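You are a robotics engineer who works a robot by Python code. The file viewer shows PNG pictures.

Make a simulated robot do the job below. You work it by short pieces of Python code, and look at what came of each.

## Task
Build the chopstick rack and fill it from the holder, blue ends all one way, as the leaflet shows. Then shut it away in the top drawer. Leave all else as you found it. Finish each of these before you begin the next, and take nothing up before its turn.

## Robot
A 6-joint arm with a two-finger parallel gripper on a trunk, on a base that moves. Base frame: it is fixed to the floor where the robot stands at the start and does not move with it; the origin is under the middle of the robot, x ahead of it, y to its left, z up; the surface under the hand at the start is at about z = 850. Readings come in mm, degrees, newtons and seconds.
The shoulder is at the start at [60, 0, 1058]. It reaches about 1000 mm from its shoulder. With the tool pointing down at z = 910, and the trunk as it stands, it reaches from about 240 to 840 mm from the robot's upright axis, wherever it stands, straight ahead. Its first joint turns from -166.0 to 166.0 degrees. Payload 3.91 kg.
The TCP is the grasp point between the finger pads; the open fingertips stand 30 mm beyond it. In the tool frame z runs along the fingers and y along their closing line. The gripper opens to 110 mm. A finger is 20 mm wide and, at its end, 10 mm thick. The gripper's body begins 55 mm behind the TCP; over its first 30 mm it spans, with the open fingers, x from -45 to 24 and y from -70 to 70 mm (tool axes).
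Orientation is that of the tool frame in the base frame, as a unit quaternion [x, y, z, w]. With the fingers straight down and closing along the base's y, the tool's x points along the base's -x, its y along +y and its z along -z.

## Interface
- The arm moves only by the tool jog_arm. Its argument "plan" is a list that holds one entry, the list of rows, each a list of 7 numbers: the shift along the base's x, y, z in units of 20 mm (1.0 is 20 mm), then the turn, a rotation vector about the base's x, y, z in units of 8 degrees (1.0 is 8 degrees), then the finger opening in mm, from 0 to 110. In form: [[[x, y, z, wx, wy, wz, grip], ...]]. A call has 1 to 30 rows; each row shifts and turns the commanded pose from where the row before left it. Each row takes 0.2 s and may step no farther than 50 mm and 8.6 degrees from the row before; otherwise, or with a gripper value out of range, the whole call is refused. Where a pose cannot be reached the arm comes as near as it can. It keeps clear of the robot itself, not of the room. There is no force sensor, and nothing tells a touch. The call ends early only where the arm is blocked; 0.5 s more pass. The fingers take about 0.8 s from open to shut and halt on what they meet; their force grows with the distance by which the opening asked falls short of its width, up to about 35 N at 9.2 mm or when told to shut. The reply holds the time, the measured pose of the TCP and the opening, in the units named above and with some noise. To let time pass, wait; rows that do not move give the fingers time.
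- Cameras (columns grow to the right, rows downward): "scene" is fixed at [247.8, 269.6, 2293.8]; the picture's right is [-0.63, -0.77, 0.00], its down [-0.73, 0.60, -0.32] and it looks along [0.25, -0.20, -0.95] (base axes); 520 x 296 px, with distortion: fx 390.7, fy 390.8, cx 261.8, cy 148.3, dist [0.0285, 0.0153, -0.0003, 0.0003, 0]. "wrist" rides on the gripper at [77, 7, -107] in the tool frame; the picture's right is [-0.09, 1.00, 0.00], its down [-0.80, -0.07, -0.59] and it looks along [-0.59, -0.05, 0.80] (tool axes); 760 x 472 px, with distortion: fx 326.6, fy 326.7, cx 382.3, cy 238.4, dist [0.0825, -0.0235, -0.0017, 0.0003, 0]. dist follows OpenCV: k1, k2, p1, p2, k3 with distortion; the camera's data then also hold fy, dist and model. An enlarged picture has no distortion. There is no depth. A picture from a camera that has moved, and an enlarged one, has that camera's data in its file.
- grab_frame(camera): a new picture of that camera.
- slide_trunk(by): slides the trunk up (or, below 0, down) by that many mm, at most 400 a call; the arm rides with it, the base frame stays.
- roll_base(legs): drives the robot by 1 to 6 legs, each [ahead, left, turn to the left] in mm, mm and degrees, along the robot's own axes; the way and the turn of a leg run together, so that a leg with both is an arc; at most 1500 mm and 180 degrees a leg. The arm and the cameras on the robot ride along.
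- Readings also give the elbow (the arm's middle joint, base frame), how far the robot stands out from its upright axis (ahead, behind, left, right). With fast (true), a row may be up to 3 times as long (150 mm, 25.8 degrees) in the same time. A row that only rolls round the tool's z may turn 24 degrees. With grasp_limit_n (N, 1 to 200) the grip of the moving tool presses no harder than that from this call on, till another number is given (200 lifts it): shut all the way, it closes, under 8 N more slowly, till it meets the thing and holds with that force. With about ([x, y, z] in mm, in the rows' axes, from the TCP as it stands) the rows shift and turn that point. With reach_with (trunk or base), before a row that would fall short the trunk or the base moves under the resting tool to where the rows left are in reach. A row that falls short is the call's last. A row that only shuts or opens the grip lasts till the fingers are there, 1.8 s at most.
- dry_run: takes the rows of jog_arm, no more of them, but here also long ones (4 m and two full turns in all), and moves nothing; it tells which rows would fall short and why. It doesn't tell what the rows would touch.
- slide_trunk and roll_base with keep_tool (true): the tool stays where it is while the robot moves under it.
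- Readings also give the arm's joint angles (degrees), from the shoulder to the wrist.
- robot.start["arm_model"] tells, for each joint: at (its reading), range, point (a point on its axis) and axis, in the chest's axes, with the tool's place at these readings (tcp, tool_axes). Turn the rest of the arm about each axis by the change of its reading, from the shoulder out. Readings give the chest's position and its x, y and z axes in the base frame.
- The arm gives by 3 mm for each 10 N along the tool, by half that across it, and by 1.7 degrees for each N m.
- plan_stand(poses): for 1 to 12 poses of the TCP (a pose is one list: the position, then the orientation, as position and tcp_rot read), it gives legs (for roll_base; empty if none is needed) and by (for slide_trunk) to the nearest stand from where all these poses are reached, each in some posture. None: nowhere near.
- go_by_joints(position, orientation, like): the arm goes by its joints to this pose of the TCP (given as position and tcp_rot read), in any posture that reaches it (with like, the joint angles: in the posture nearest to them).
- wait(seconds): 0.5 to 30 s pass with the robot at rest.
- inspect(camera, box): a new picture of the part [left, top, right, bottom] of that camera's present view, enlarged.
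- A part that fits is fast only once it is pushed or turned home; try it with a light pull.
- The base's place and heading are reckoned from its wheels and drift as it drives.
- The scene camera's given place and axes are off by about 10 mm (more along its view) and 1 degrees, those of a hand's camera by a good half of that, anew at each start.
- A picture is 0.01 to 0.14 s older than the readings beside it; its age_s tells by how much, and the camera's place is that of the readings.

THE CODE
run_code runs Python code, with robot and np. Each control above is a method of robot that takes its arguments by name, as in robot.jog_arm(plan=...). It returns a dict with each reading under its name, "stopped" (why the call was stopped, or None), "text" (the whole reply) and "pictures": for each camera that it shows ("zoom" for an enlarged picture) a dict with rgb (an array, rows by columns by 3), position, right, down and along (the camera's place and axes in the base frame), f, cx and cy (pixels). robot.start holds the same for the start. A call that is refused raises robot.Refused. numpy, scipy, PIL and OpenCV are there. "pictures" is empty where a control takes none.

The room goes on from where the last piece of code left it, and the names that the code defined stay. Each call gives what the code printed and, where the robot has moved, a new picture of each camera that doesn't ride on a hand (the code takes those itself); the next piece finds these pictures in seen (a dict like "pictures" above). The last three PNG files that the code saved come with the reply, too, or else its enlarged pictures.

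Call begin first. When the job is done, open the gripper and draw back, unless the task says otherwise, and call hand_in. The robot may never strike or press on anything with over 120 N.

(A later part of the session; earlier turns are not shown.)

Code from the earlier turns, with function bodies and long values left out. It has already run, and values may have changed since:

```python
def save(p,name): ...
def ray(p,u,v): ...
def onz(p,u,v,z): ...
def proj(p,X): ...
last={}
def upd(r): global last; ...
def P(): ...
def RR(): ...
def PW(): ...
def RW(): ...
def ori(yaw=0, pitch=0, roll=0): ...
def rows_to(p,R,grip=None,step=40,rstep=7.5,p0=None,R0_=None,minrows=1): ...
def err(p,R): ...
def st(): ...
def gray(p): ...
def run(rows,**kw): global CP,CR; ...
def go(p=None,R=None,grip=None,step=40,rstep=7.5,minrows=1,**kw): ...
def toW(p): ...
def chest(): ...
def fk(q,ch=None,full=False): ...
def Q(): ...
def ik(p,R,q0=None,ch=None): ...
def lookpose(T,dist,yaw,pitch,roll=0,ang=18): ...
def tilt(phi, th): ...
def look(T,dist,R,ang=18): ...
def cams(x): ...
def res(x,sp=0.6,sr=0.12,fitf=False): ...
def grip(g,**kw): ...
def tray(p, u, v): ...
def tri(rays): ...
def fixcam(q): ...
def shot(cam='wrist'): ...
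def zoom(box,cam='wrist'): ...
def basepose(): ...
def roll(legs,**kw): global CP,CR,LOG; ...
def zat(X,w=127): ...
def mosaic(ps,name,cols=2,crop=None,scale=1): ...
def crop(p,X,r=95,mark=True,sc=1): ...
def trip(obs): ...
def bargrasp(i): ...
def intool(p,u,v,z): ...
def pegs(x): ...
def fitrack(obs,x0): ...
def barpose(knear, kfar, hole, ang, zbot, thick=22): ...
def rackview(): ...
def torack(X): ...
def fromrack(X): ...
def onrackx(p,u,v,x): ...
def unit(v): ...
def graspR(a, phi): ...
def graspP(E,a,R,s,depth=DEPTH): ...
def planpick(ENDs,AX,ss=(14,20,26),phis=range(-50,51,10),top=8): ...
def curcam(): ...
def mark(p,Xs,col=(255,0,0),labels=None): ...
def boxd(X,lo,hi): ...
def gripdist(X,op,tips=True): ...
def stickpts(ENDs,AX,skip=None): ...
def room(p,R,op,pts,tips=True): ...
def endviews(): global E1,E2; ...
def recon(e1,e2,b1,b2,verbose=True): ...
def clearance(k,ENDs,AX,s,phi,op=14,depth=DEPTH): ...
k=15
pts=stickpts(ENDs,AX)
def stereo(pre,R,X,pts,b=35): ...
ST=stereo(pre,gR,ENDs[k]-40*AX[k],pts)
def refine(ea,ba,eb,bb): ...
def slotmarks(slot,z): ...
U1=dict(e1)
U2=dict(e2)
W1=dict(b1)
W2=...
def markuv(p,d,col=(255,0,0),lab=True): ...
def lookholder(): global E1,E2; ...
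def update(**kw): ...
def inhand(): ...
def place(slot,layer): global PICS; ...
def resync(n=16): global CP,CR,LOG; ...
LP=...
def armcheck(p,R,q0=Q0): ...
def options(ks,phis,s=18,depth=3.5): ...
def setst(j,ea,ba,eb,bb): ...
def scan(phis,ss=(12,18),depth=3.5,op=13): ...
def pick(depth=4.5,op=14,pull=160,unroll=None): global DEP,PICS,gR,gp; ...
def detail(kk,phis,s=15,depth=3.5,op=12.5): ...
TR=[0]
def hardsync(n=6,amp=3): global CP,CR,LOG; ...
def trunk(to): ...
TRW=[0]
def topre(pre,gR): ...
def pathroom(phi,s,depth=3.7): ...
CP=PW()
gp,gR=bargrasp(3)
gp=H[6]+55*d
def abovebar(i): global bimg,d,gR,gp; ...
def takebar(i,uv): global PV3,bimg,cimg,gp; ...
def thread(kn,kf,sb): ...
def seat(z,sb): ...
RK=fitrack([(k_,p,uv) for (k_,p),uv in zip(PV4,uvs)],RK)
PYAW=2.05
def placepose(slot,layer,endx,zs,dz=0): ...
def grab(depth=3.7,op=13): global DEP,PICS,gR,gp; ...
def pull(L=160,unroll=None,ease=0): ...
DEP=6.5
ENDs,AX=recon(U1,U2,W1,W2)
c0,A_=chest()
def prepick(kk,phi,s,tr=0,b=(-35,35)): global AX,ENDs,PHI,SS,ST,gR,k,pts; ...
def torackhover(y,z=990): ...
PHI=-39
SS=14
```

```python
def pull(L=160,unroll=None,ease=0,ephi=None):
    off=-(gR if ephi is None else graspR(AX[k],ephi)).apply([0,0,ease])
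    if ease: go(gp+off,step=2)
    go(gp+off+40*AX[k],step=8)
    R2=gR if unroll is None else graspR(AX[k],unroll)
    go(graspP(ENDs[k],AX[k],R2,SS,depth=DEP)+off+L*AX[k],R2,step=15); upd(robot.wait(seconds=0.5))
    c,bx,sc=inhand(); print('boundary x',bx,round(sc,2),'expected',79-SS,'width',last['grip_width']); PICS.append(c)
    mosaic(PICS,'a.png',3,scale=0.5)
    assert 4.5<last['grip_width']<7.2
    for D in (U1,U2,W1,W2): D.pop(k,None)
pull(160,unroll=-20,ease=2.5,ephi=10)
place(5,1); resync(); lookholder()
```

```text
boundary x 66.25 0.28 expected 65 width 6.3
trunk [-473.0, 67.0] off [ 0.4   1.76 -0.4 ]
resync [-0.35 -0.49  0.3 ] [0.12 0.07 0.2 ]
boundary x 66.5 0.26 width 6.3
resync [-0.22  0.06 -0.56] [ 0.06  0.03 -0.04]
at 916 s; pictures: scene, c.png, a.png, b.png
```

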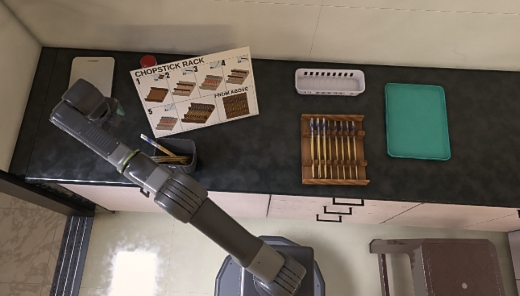

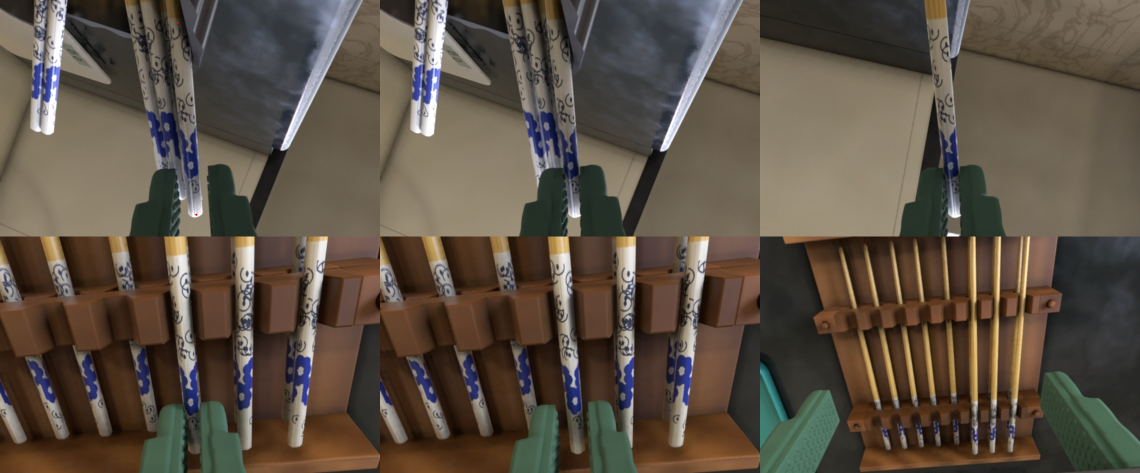

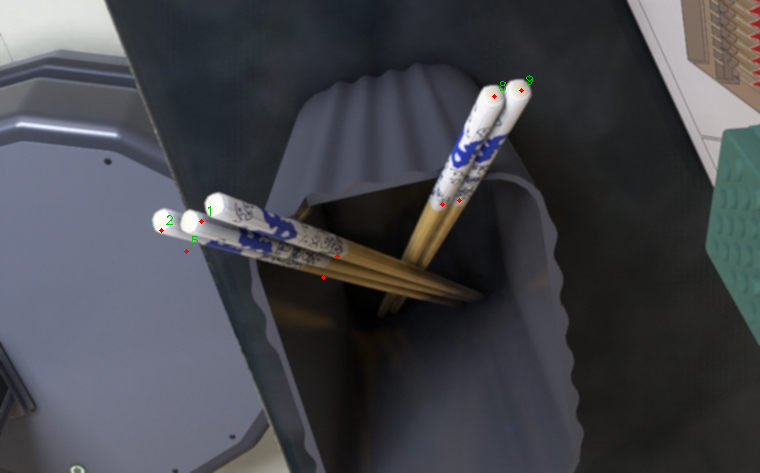

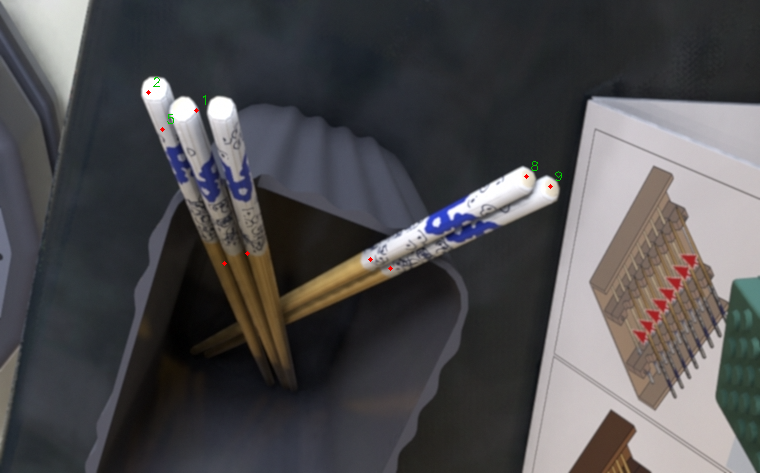

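```python
update(k1=[(215,205),(221,108),(344,249),(258,253)],k2=[(163,220),(154,88),(305,265),(209,241)],k5=[(191,221),(183,108),(326,260),(232,247)],
k8=[(491,97),(524,179),(440,205),(366,261)],k9=[(519,91),(547,188),(457,201),(386,270)])
ENDs,AX=recon(U1,U2,W1,W2); detail(1,range(20,61,5)); detail(5,range(-30,41,10)); detail(2,range(-70,-20,10)); detail(8,range(-40,-10,5))
```

```text
1 [ 395.81  778.04 1022.03] 0.1 [-0.27  0.66  0.7 ] 85.3 0.63
2 [ 379.08  775.78 1018.43] 0.06 [-0.28  0.68  0.68] 84.7 0.15
5 [ 387.03  774.08 1019.81] 0.02 [-0.29  0.66  0.7 ] 83.5 0.39
8 [ 475.1   786.   1015.18] 0.23 [0.26 0.69 0.67] 82.7 0.36
9 [ 482.48  785.3  1013.64] 0.05 [0.28 0.71 0.65] 78.3 0.29
1 [(20, -2.5, 26), (25, -1.8, 27), (30, -1.1, 26), (35, -0.5, 21), (40, 0.1, 15), (45, 0.6, 11), (50, 1.1, 7), (55, 1.5, 3), (60, 1.8, -2)]
5 [(-30, -3.4, 22), (-20, -3.4, 23), (-10, -3.4, 22), (0, -3.4, 21), (10, -3.4, 19), (20, -3.4, 17), (30, -3.4, 16), (40, -3.4, 7)]
2 [(-70, -2.0, 27), (-60, -3.2, 26), (-50, -3.4, 24), (-40, -3.4, 23), (-30, -3.4, 22)]
8 [(-40, -1.4, -2), (-35, -1.8, 3), (-30, -2.2, 8), (-25, -2.7, 13), (-20, -3.1, 19), (-15, -3.4, 25)]
at 916 s; pictures: none, as the robot has not moved
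```

```python
prepick(1,29,19,tr=0,b=(-22,48))
```

```text
[-36.  54.  39.  48. 106. -82.] 0.0 92 | [-37.  59.  38.  47. 102. -84.] 0.0 50 | [-37.  49.  54.  47.  99. -88.] 0.0 114 | [-40.  56.  49.  47.  96. -87.] 0.0 77 | 
k 1 s 19 phi 29 back 45 [ 395.81  778.04 1022.03] [-0.27  0.66  0.7 ]
at 927 s; pictures: scene, a.png, b.png
```

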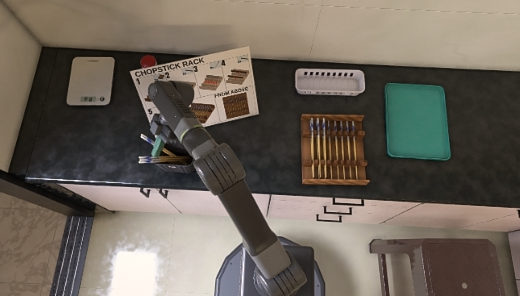

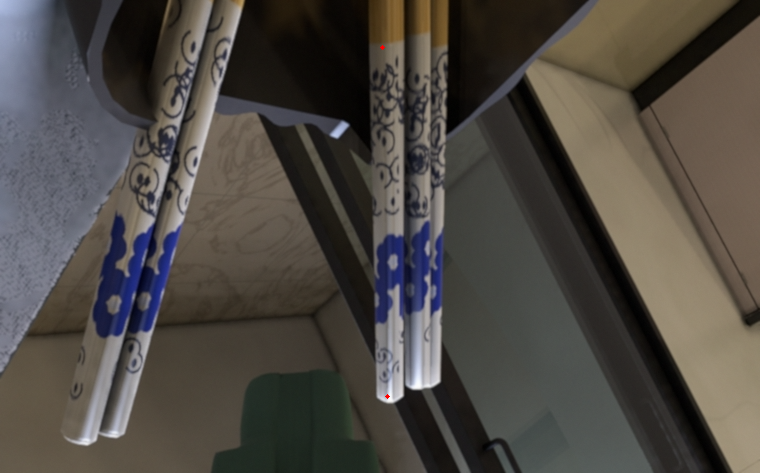

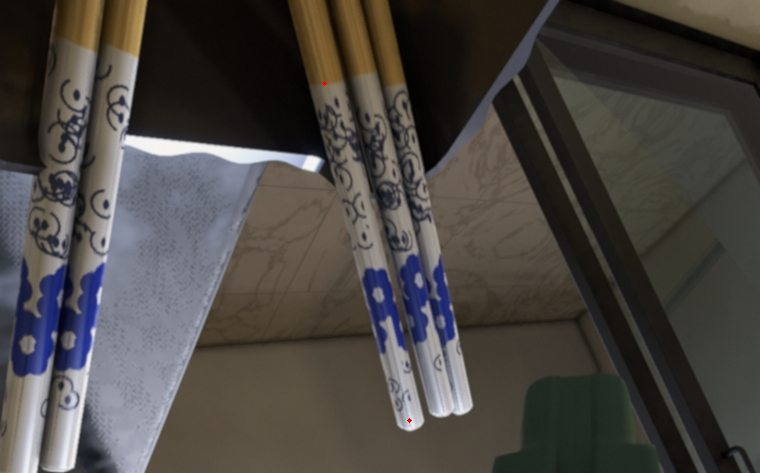

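```python
refine((390,397),(387,42),(410,425),(326,84))
setst(5,(417,384),(415,34),(441,411),(360,74))
GOOD=[1,5]; scan(range(20,45,5)); pathroom(34,15)
PHI=34; SS=15
R=graspR(AX[k],PHI); p=graspP(ENDs[k],AX[k],R,SS); A=armcheck(p-R.apply([0,0,45]),R); print(A); assert A[1]<0.3 and A[3]>35 and A[0][4]<112
assert clearance(k,{j:ENDs[j] for j in GOOD},AX,SS,PHI,op=13,depth=3.5)>-3
grab(3.7); pull(160,unroll=5,ease=2); resync()
place(4,1); resync(); lookholder()
```

```text
end shift (tool) [-0.03  0.61 -1.59] [0.53, 0.53] L 79.5 [0.53, 0.53] axis [-0.27  0.67  0.69] was [-0.27  0.66  0.7 ]
5 rel [0.62 7.79 5.25] 0.43 L 79.5
s 12 [(20, -3.1), (25, -2.4), (30, -1.8), (35, -1.2), (40, -0.6)]
s 18 [(20, -3.1), (25, -2.5), (30, -1.8), (35, -1.2), (40, -0.6)]
in [62, 48, 38, 31, 26, 23] out [23, 23, 25, 33, 44, 56, 65, 66, 70, 76, 85, 95]
(array([-37.79,  59.18,  37.63,  47.98, 107.55, -82.99]), np.float64(0.0), 127, 52)
width 6.4
boundary x 64.0 0.28 expected 64 width 6.3
resync [-0.06 -0.02 -0.04] [-0.09  0.09  0.02]
boundary x 64.0 0.26 width 6.3
resync [ 0.02 -0.24 -0.34] [0.03 0.11 0.14]
at 963 s; pictures: scene, c.png, a.png, b.png
```

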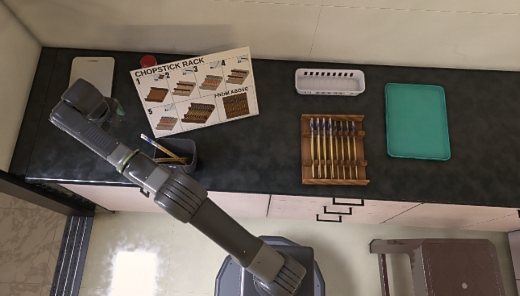

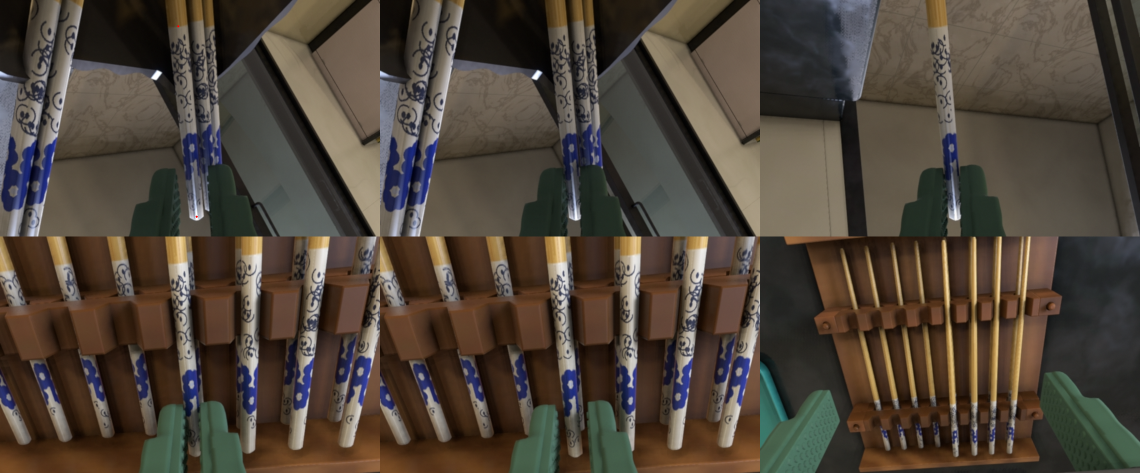

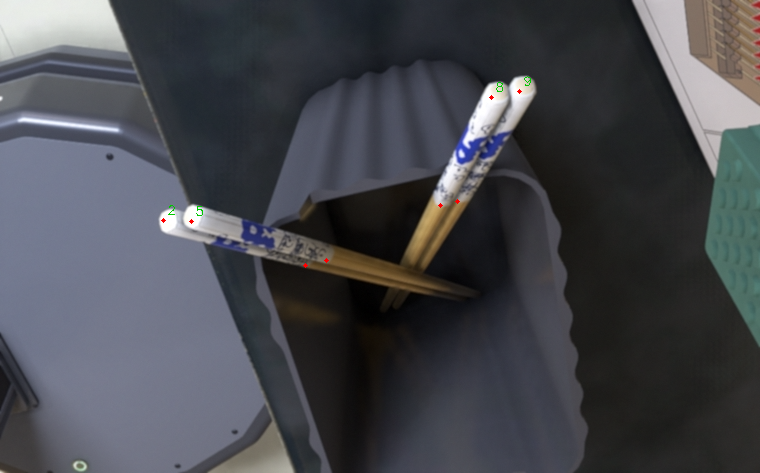

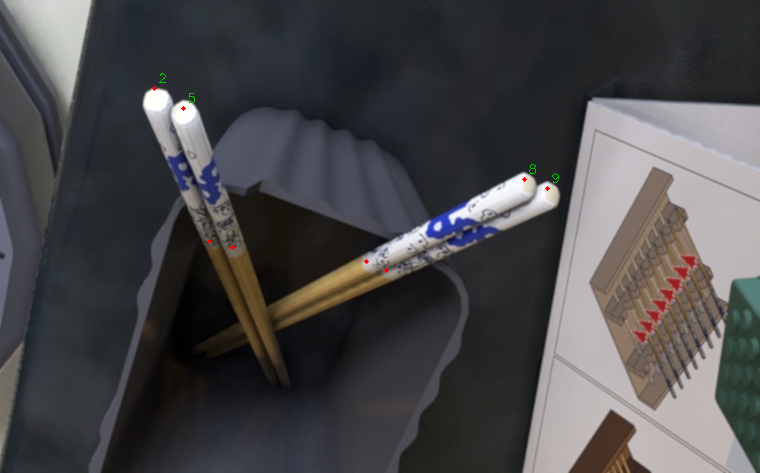

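```python
update(k2=[(168,220),(156,100),(310,262),(211,248)],k5=[(194,216),(184,111),(329,256),(235,253)],
k8=[(498,93),(526,185),(444,202),(367,264)],k9=[(524,87),(548,194),(461,198),(388,274)])
ENDs,AX=recon(U1,U2,W1,W2); detail(5,range(20,61,5))
prepick(5,29,19,tr=0,b=(-22,48))
```

```text
2 [ 379.46  772.52 1013.92] 0.77 [-0.28  0.67  0.69] 88.9 0.69
5 [ 386.92  772.03 1013.8 ] 0.45 [-0.3   0.66  0.69] 84.5 0.73
8 [ 477.69  783.59 1009.17] 0.71 [0.26 0.69 0.67] 84.0 0.01
9 [ 484.78  783.   1007.94] 0.61 [0.29 0.71 0.64] 78.5 0.86
5 [(20, -2.3, 27), (25, -1.9, 24), (30, -1.4, 17), (35, -1.0, 11), (40, -0.7, 5), (45, -0.4, 0), (50, -0.1, -4), (55, 0.2, -4), (60, 0.5, -4)]
[-37.  54.  41.  47. 106. -83.] 0.0 92 | [-38.  59.  40.  46. 102. -86.] 0.0 52 | [-38.  49.  55.  45.  99. -90.] 0.0 114 | [-41.  56.  50.  46.  96. -89.] 0.0 79 | 
k 5 s 19 phi 29 back 45 [ 386.92  772.03 1013.8 ] [-0.3   0.66  0.69]
at 975 s; pictures: scene, a.png, b.png
```

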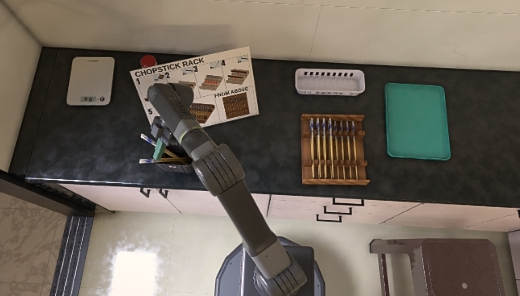

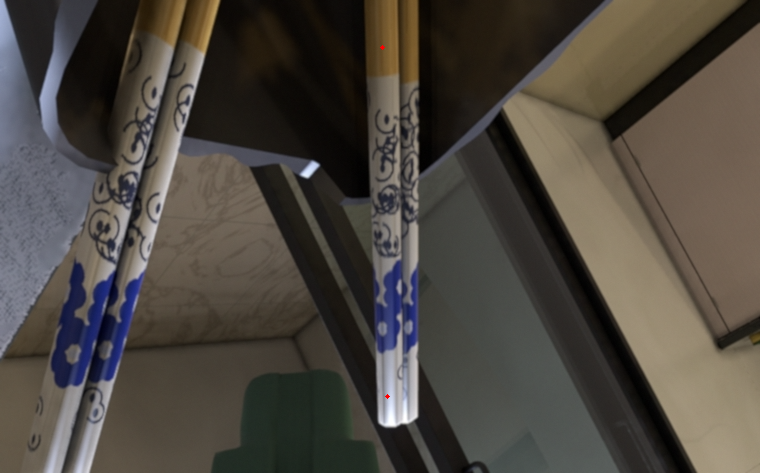

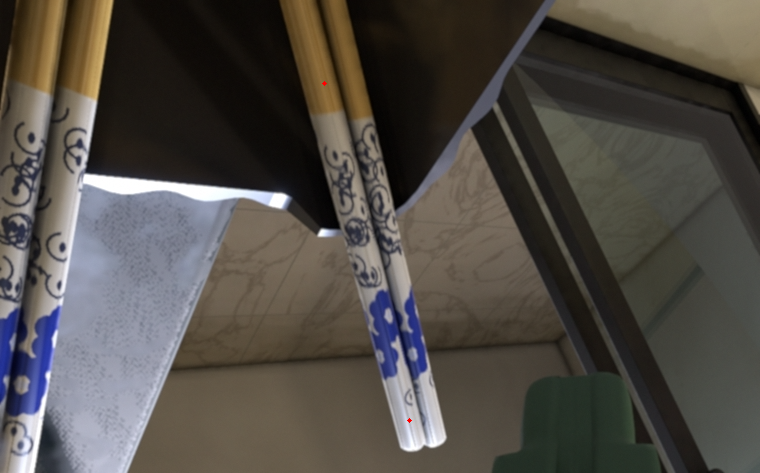

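```python
old=ENDs[k].copy()
refine((391,422),(383,75),(412,445),(327,113))
setst(2,(406,419),(404,82),(434,441),(357,120))
for j in (8,9): ENDs[j]=ENDs[j]+(ENDs[k]-old)
for a_,b_ in [((155,36),(33,86)),((190,46),(78,95))]: X,e=trip([(ST[0],a_),(ST[1],b_)]); print(X,e)
print([ENDs[j]-79.5*AX[j] for j in (8,9)])
GOOD=[2,5]; scan(range(20,45,5)); pathroom(32,15)
PHI=32; SS=15
R=graspR(AX[k],PHI); p=graspP(ENDs[k],AX[k],R,SS); A=armcheck(p-R.apply([0,0,45]),R); print(A); assert A[1]<0.3 and A[3]>35 and A[0][4]<112
assert room(p,R,13,stickpts(ENDs,AX,k),False)>8
grab(3.7); pull(160,unroll=5,ease=2); resync()
place(3,1); resync(); lookholder()
```

```text
end shift (tool) [-5.4   0.51 -4.21] [0.09, 0.09] L 79.6 [0.28, 0.28] axis [-0.29  0.65  0.7 ] was [-0.3   0.66  0.69]
2 rel [-2.52  4.64  5.6 ] 0.16 L 79.9
[460.7  730.77 960.25] [0.51, 0.51]
[454.45 729.87 961.55] [0.55, 0.55]
[array([457.76, 730.4 , 962.23]), array([462.79, 728.34, 963.43])]
s 12 [(20, -2.1), (25, -1.5), (30, -0.9), (35, -0.3), (40, 0.3)]
s 18 [(20, -2.2), (25, -1.6), (30, -1.0), (35, -0.4), (40, 0.2)]
in [61, 47, 40, 36, 29, 14] out [14, 14, 17, 27, 40, 53, 62, 64, 68, 74, 83, 93]
(array([-38.13,  57.64,  40.87,  47.36, 105.58, -85.68]), np.float64(0.0), 137, 62)
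width 5.2
boundary x 63.5 0.3 expected 64 width 5.2
resync [-0.74  0.42  1.11] [-0.2  -0.02 -0.05]
boundary x 63.5 0.29 width 5.2
resync [ 0.44 -0.07 -0.27] [ 0.08 -0.11  0.03]
at 1011 s; pictures: scene, c.png, a.png, b.png
```

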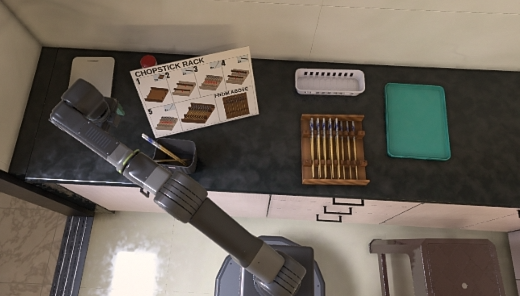

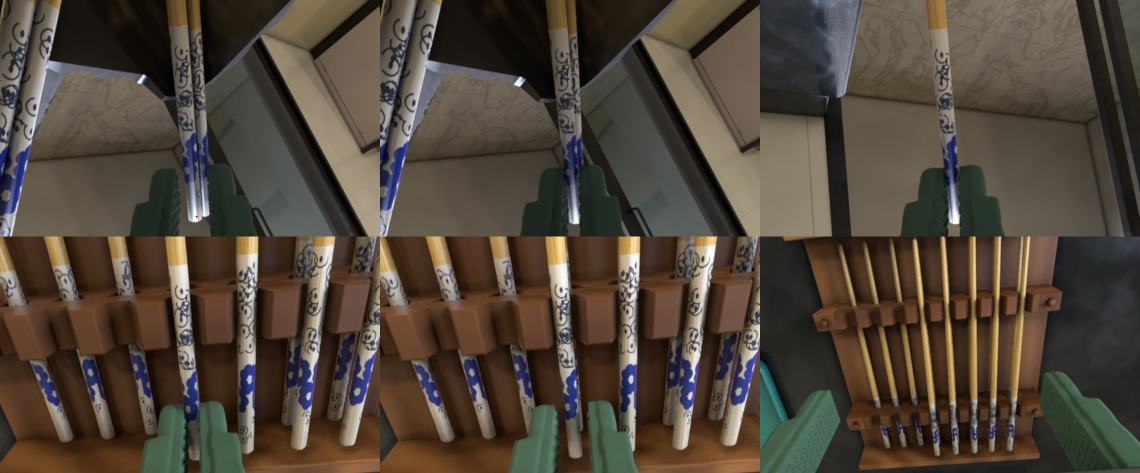

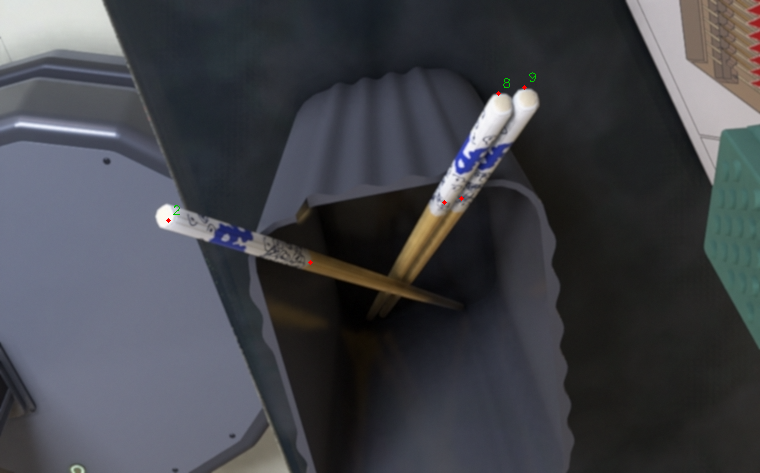

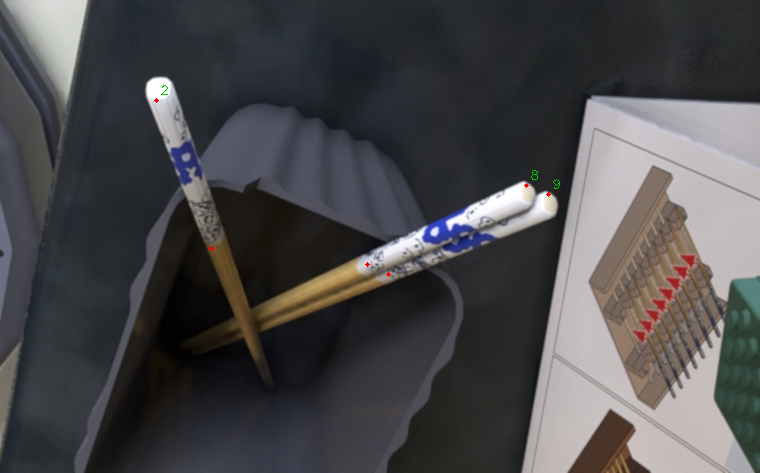

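```python
print(CP, PW(), last['grip_width'], TR, sorted(U1))
update(k2=[(165,215),(159,88),(311,261),(214,244)],k8=[(501,104),(524,194),(440,211),(361,268)],k9=[(527,99),(546,204),(457,207),(382,278)])
prepick(2,0,19,tr=0,b=(-35,35))
```

```text
[ 443.18  828.33 1171.83] [ 443.1   827.73 1171.8 ] 109.4 [0] [2, 8, 9]
[-39.  33.  72.  46.  68. -89.] 0.0 189 | [-39.  41.  68.  47.  65. -92.] 0.0 134 | [-41.  34.  81.  49.  60. -95.] 0.0 195 | [-43.  41.  74.  49.  58. -94.] 0.0 151 | 
k 2 s 19 phi 0 back 45 [ 379.92  776.09 1016.94] [-0.28  0.67  0.69]
at 1022 s; pictures: scene, a.png, b.png
```

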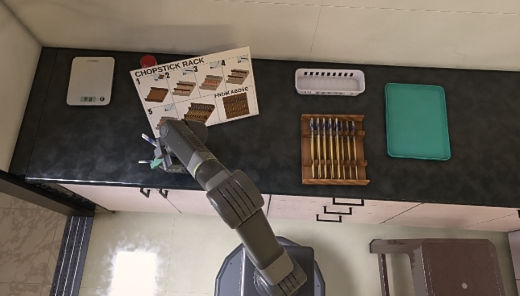

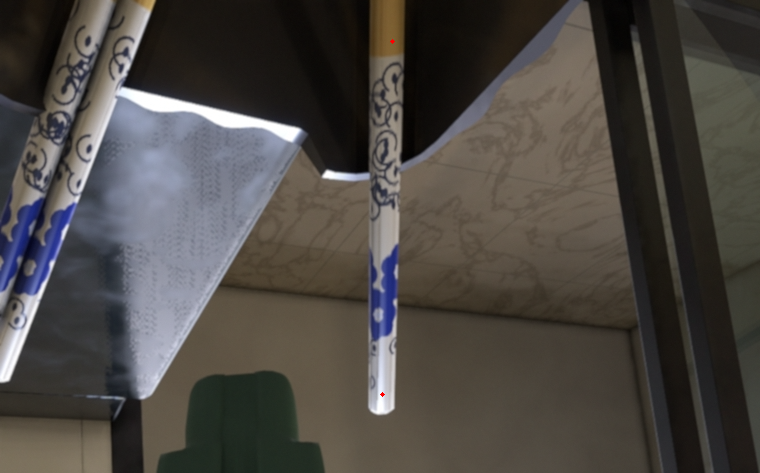

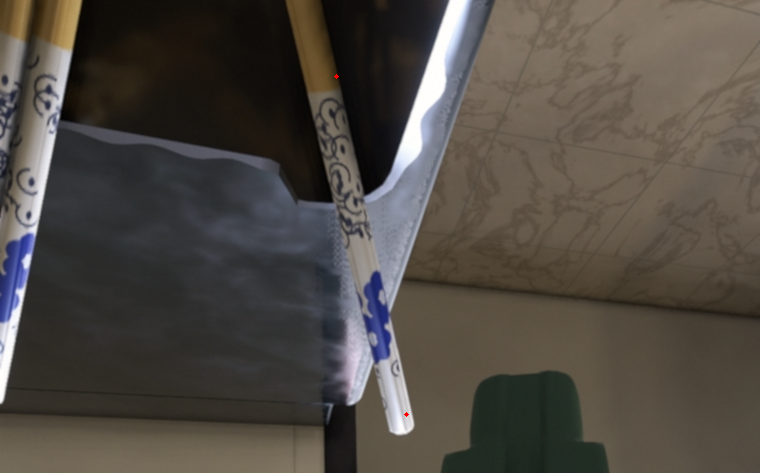

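```python
refine((381,409),(387,56),(402,429),(324,93))
PHI=0; SS=18
grab(5.5,op=15); pull(160,ease=2); resync()
place(2,1); resync(); lookholder()
```

```text
end shift (tool) [-2.12 -0.87 -4.16] [0.06, 0.06] L 79.1 [0.13, 0.13] axis [-0.29  0.68  0.67] was [-0.28  0.67  0.69]
width 5.4
boundary x 62.0 0.3 expected 61 width 5.4
resync [-0.52  0.17 -0.12] [-0.06  0.06 -0.23]
boundary x 62.0 0.28 width 5.4
resync [-0.29  0.65  0.96] [ 0.07 -0.02  0.  ]
at 1058 s; pictures: scene, c.png, a.png, b.png
```

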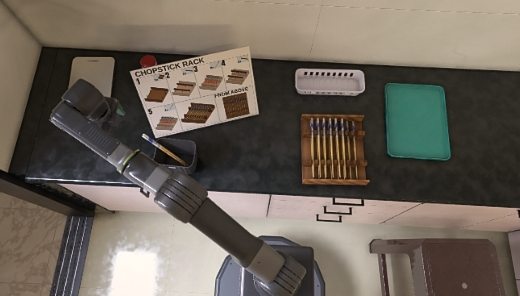

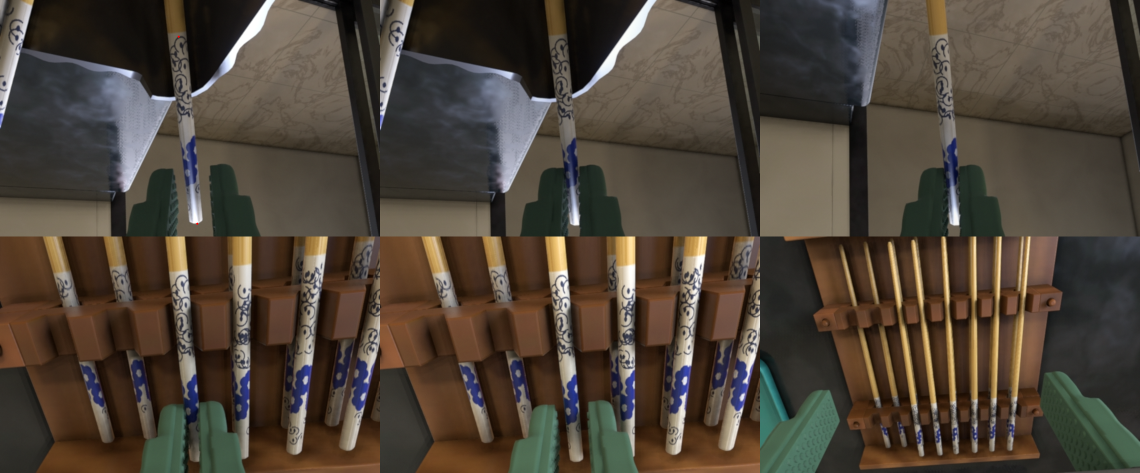

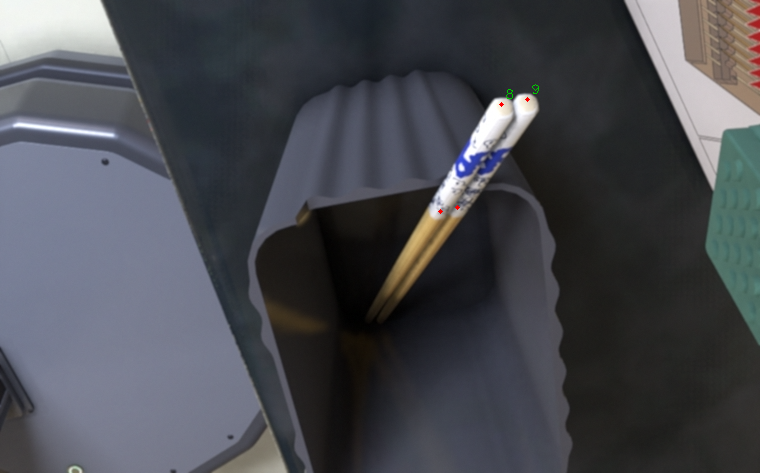

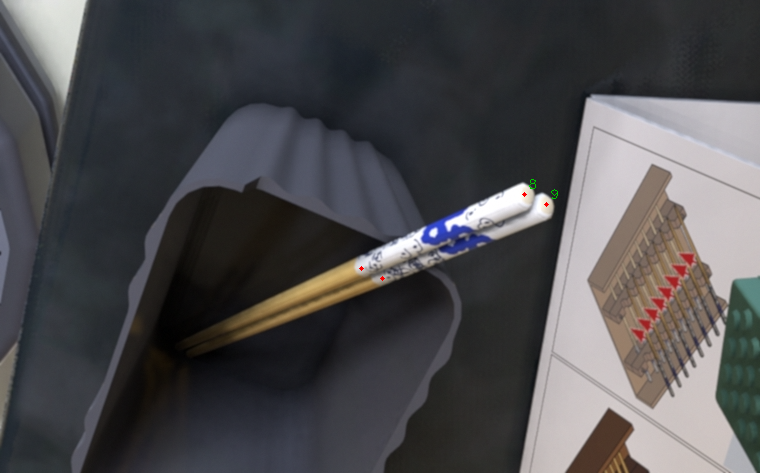

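```python
update(k8=[(502,108),(523,196),(439,214),(360,270)],k9=[(527,104),(544,207),(456,210),(381,280)])
ENDs,AX=recon(U1,U2,W1,W2); detail(8,range(-60,-20,5))
prepick(8,-45,19,tr=-160,b=(-45,25))
```

```text
8 [ 477.53  781.17 1012.81] 0.2 [0.3  0.69 0.66] 80.9 0.17
9 [ 484.27  780.29 1012.31] 0.24 [0.33 0.7  0.63] 76.0 0.69
8 [(-60, -1.0, 28), (-55, -1.4, 28), (-50, -1.6, 27), (-45, -1.9, 27), (-40, -2.3, 27), (-35, -2.7, 26), (-30, -3.1, 26), (-25, -3.4, 25)]
[-69.  25.  84. -64.  55.  53.] 0.0 201 | [-64.  25.  89. -67.  48.  55.] 0.0 167 | [-69.  30.  87. -69.  51.  63.] 0.0 166 | [-63.  32.  86. -71.  46.  61.] 0.0 121 | 
k 8 s 19 phi -45 back 45 [ 477.53  781.17 1012.81] [0.3  0.69 0.66]
trunk [-313.0, 227.0] off [-0.72  0.38  0.8 ]
resync [ 0.49  0.13 -1.32] [-0.07  0.01 -0.18]
at 1078 s; pictures: scene, a.png, b.png
```

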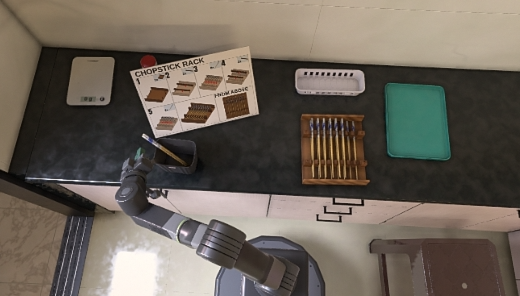

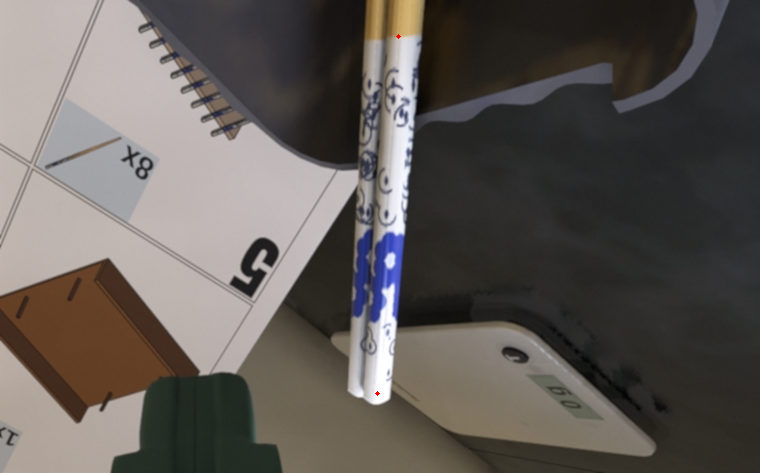

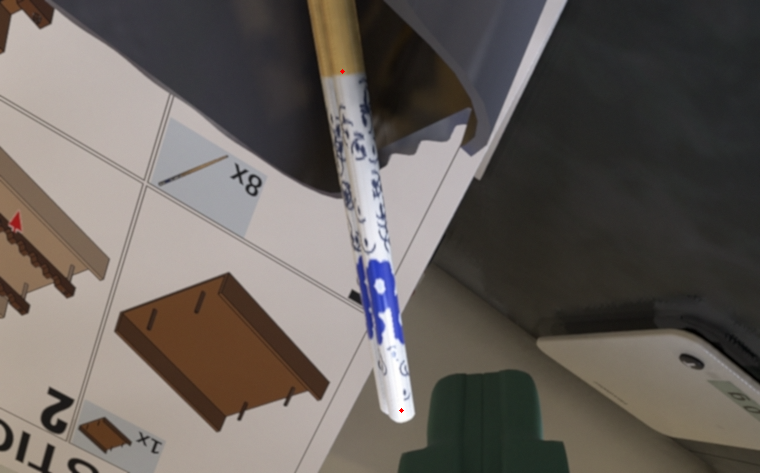

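```python
refine((377,398),(404,37),(402,416),(347,74))
setst(9,(360,393),(381,40),(393,411),(337,76))
GOOD=[8,9]; scan(range(-55,-30,5))
PHI=-47; SS=16
grab(3.7); pull(160,unroll=-10,ease=2,ephi=-10)
place(1,1); resync(); lookholder()
```

```text
end shift (tool) [-1.43  0.06 -0.44] [0.06, 0.06] L 80.0 [0.17, 0.17] axis [0.31 0.68 0.66] was [0.3  0.69 0.66]
9 rel [-1.47 -3.33  6.23] 0.13 L 80.8
s 12 [(-55, 1.9), (-50, 1.4), (-45, 0.8), (-40, 0.2), (-35, -0.4)]
s 18 [(-55, 2.0), (-50, 1.4), (-45, 0.8), (-40, 0.2), (-35, -0.4)]
width 5.9
boundary x 64.25 0.28 expected 63 width 5.9
trunk [-473.0, 67.0] off [1.4  0.51 0.4 ]
!! off: reading-cmd [-3.27  2.11 -1.  ] [ 0.11 -0.41  0.12] at [ 435.13  565.61 1206.4 ]
resync [-1.22  0.75 -1.47] [ 0.09 -0.08 -0.06]
boundary x 64.25 0.25 width 5.9
resync [ 0.1   0.14 -0.51] [-0.07 -0.04  0.15]
at 1126 s; pictures: scene, c.png, a.png, b.png
```

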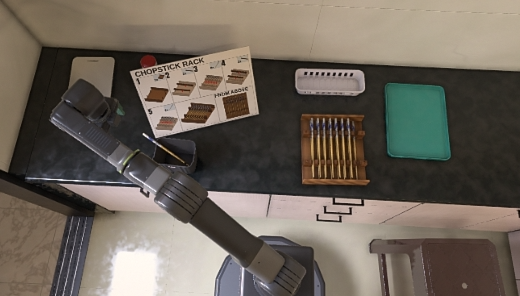

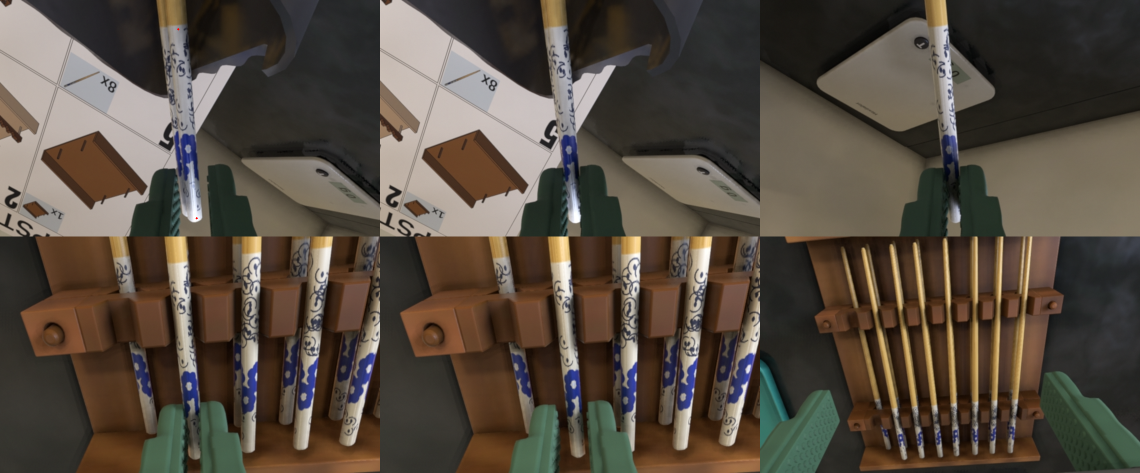

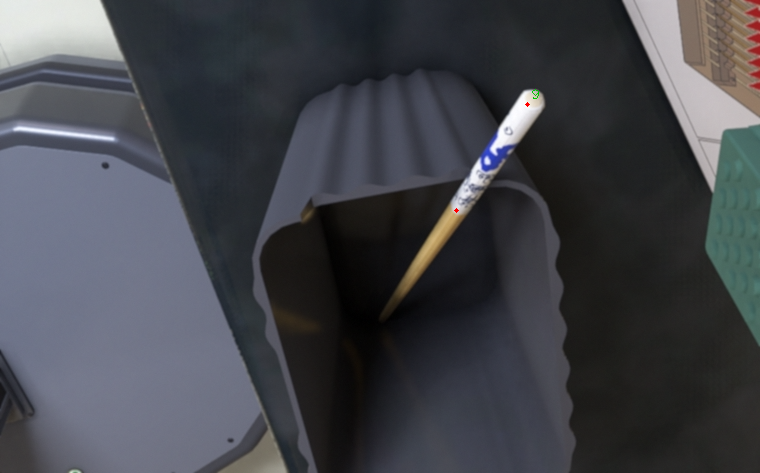

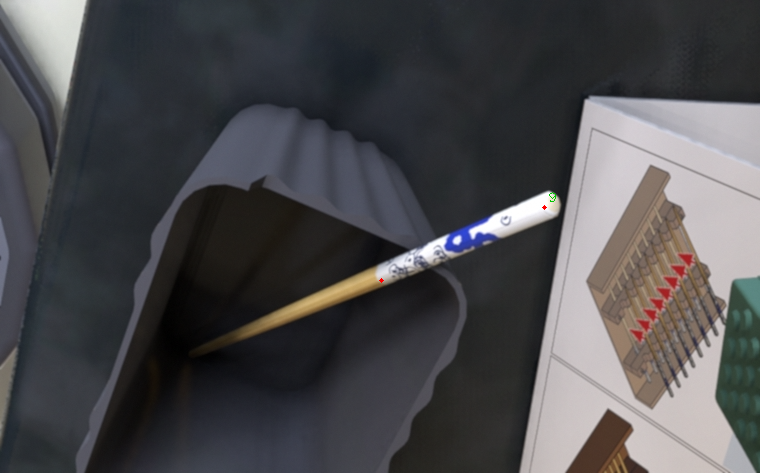

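```python
update(k9=[(533,100),(551,203),(459,208),(381,276)])
prepick(9,8,19,tr=0,b=(-35,35))
```

```text
[-42.  31.  76.  35.  42. -46.] 0.0 162 | [-39.  38.  74.  40.  40. -54.] 0.0 106 | [-46.  34.  81.  38.  34. -48.] 0.0 158 | [-44.  41.  75.  40.  34. -52.] 0.0 103 | 
k 9 s 19 phi 8 back 45 [ 485.66  781.7  1012.94] [0.31 0.69 0.65]
at 1136 s; pictures: scene, a.png, b.png
```

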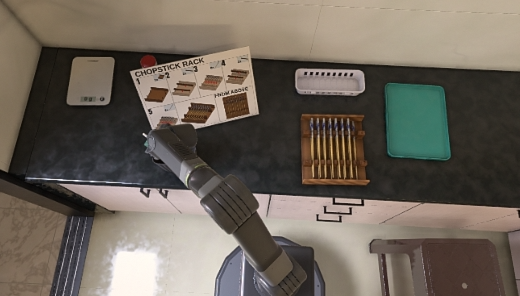

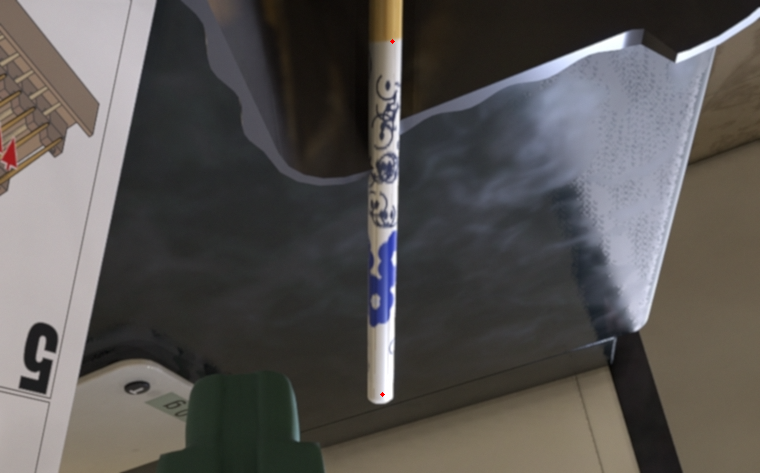

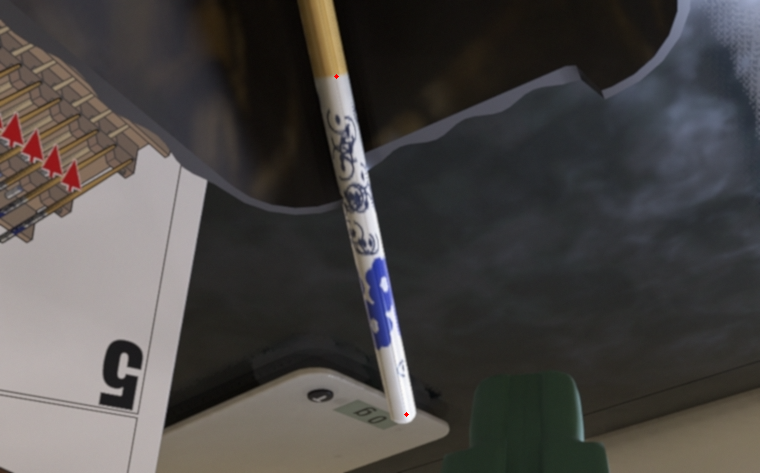

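```python
refine((380,398),(386,41),(403,418),(331,76))
PHI=8; SS=18
grab(5.5,op=15); pull(160,ease=2); resync()
place(0,1); resync()
go(fromrack([-60,0,1130]),ori(PYAW,0),110); upd(robot.wait(seconds=0.5)); RF=zoom([200,0,580,236]); save(RF,'a.png')
go(fromrack([0,-150,1100]),ori(PYAW+90,10),110); upd(robot.wait(seconds=0.5)); RS=zoom([170,20,590,281]); save(RS,'b.png')
```

```text
end shift (tool) [-0.52 -0.71 -1.05] [0.06, 0.06] L 79.6 [0.01, 0.01] axis [0.31 0.68 0.67] was [0.31 0.69 0.65]
width 5.4
boundary x 61.75 0.3 expected 61 width 5.4
resync [-0.37 -0.32  0.72] [-0.05  0.16  0.01]
boundary x 61.75 0.28 width 5.4
resync [0.75 0.1  0.13] [ 0.02  0.12 -0.06]
at 1170 s; pictures: scene, c.png, a.png, b.png
```

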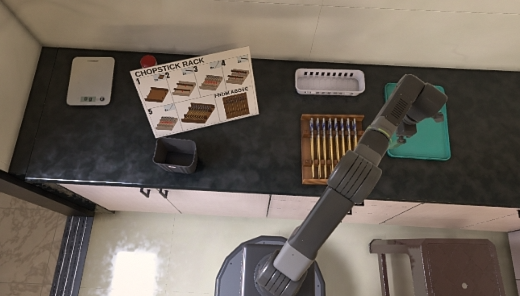

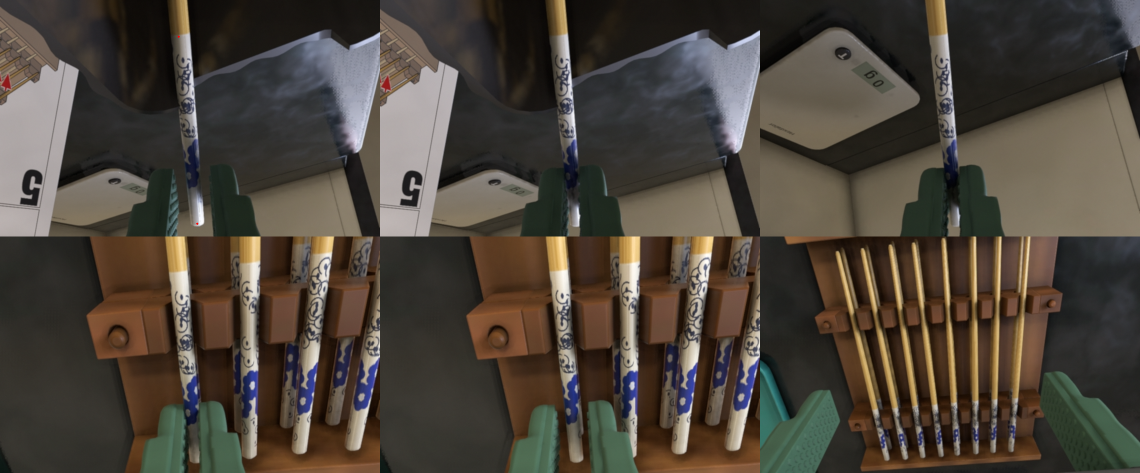

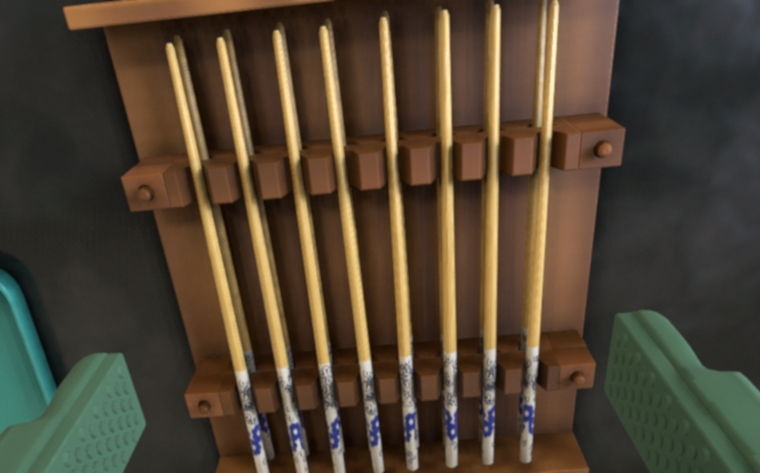

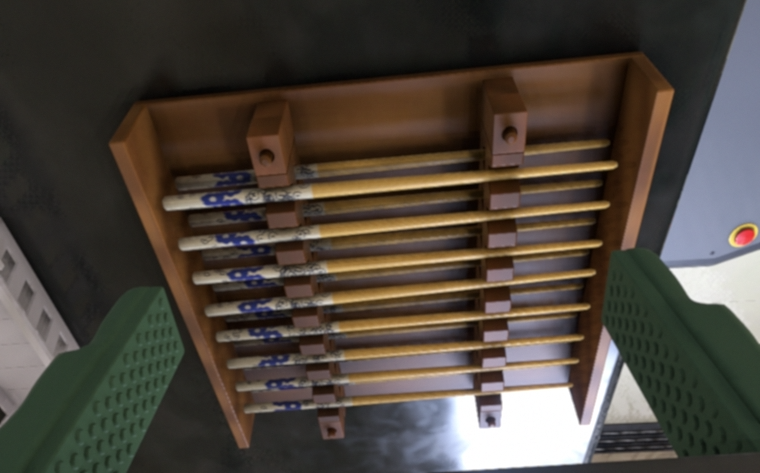

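```python
go(fromrack([-40,-60,1060]),ori(PYAW+45,0),110)
go(fromrack([-75,0,975]),ori(PYAW,0),110); upd(robot.wait(seconds=0.5))
V1=zat(fromrack([-120,0,890]),200); save(V1,'a.png')
go(fromrack([-105,40,975]),ori(PYAW,0),110); upd(robot.wait(seconds=0.5))
V2=zat(fromrack([-120,0,890]),200); save(V2,'b.png')
go(fromrack([150,0,985]),ori(PYAW,0),110); upd(robot.wait(seconds=0.5))
V3=zat(fromrack([120,0,890]),200); save(V3,'c.png')
```

```text
at 1178 s; pictures: scene, a.png, b.png, c.png
```

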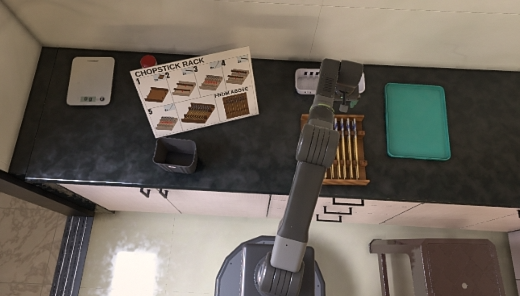

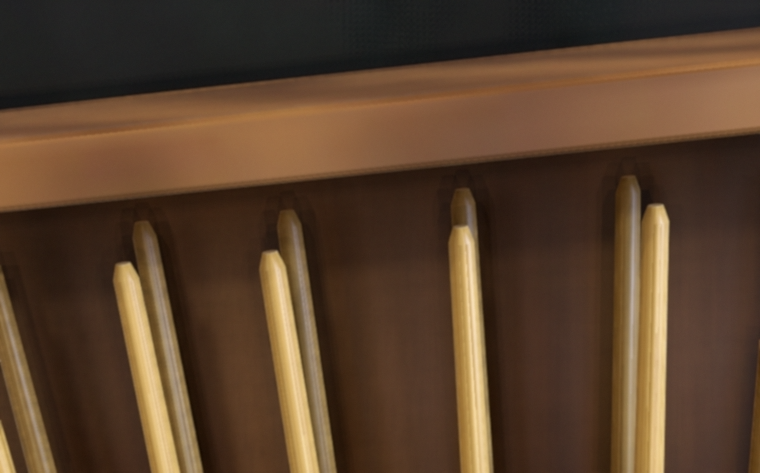

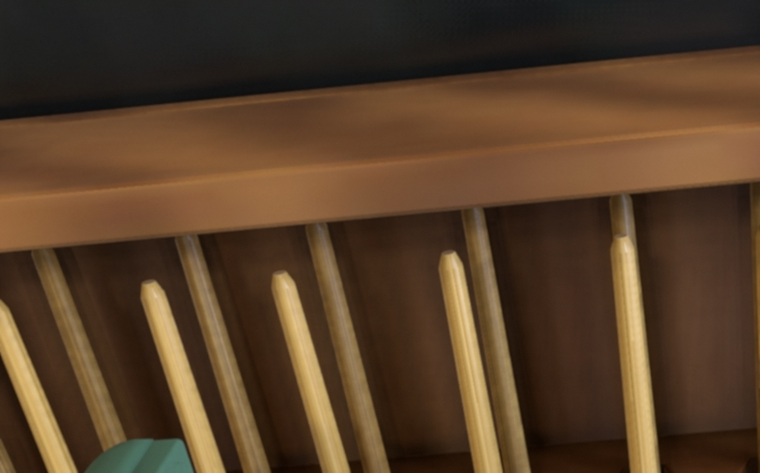

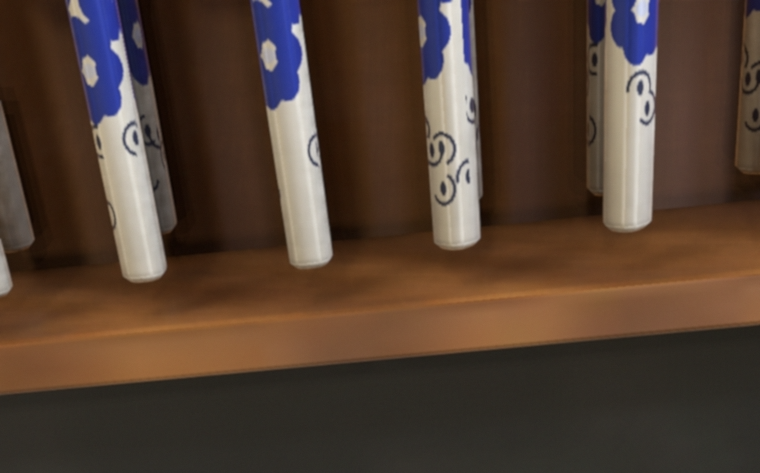

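```python
for a_,b_ in [((123,262),(149,281)),((270,250),(281,271)),((461,225),(450,250)),((655,204),(620,235))]:
    X,e=trip([(V1,a_),(V2,b_)]); print('upper tip',torack(X),e)
for uv in [(143,220),(287,209),(463,187),(628,175)]: print('lower tip',torack(onz(V1,*uv,872)))
for z in (900,902,904,906):
    print(z,'inner',torack(onz(V1,380,172,z))[0],torack(onz(V2,380,218,z))[0],'outer',torack(onz(V1,380,103,z))[0],torack(onz(V2,380,162,z))[0],'back',torack(onz(V3,380,308,z))[0],torack(onz(V3,380,359,z))[0])
print('outer bottom',torack(onz(V1,380,69,850)),torack(onz(V2,380,83,850)),'back inner bottom',torack(onz(V3,380,238,858)))
for uv in [(145,276),(311,262),(457,244),(628,226)]: print('blue end',torack(onz(V3,*uv,895.5)))
```

```text
upper tip [-118.32  -34.68  896.39] [0.4, 0.4]
upper tip [-117.77  -14.7   895.44] [0.47, 0.47]
upper tip [-118.37   11.26  894.65] [0.44, 0.44]
upper tip [-118.71   37.03  895.79] [0.47, 0.47]
lower tip [-119.94  -36.    872.  ]
lower tip [-119.45  -14.22  872.  ]
lower tip [-119.98   12.18  872.  ]
lower tip [-119.36   36.51  872.  ]
900 inner -126.61045248691441 -125.24073442955873 outer -134.09397455694838 -132.91242920984874 back 128.60621353139837 136.1044385466944
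902 inner -126.8660328810116 -125.83718323959617 outer -134.26823779323746 -133.42551614705863 back 128.0523839771021 135.47333066392144
904 inner -127.12161327510874 -126.43363204963367 outer -134.44250102952645 -133.9386030842685 back 127.49855442280574 134.8422227811484
906 inner -127.37719366920588 -127.03008085967113 outer -134.61676426581545 -134.4516900214784 back 126.94472486850948 134.21111489837543
outer bottom [-134.23    0.92  850.  ] [-133.03   -3.44  850.  ] back inner bottom [128.4   -0.92 858.  ]
blue end [122.04 -35.51 895.5 ]
blue end [122.31 -10.39 895.5 ]
blue end [121.75  11.49 895.5 ]
blue end [121.53  36.68 895.5 ]
at 1178 s; pictures: none, as the robot has not moved
```

```python
SH=[]
for y in (-10.6,11.6):
    p=fromrack([100,y,900.3]); R=ori(PYAW,0)
    go(p+[0,0,70],R,13); go(p+[0,0,32],step=15); go(p,step=4); upd(robot.wait(seconds=0.5)); a=zoom([190,0,570,236])
    w=grip(0,grasp_limit_n=12); print(w,PW()-CP); assert 4.5<w<7.5
    go(fromrack([104.5,y,900.3]),step=1.5); upd(robot.wait(seconds=0.5)); grip(12); b=zoom([190,0,570,236]); SH+=[a,b]
    go(CP+[0,0,35],step=6); go(CP+[0,0,40],step=20)
mosaic(SH,'b.png',2,scale=0.6)
go(fromrack([-75,0,975]),ori(PYAW,0),110); upd(robot.wait(seconds=0.5))
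V1=zat(fromrack([-120,0,890]),200); save(V1,'a.png')
```

```text
!! off: reading-cmd [-0.26  0.63 11.  ] [0.42 0.17 0.01] at [614.98  77.32 911.3 ]
5.5 [-0.32 -0.5   2.6 ]
6.3 [ 1.51 -0.58 -0.3 ]
at 1207 s; pictures: scene, b.png, a.png
```

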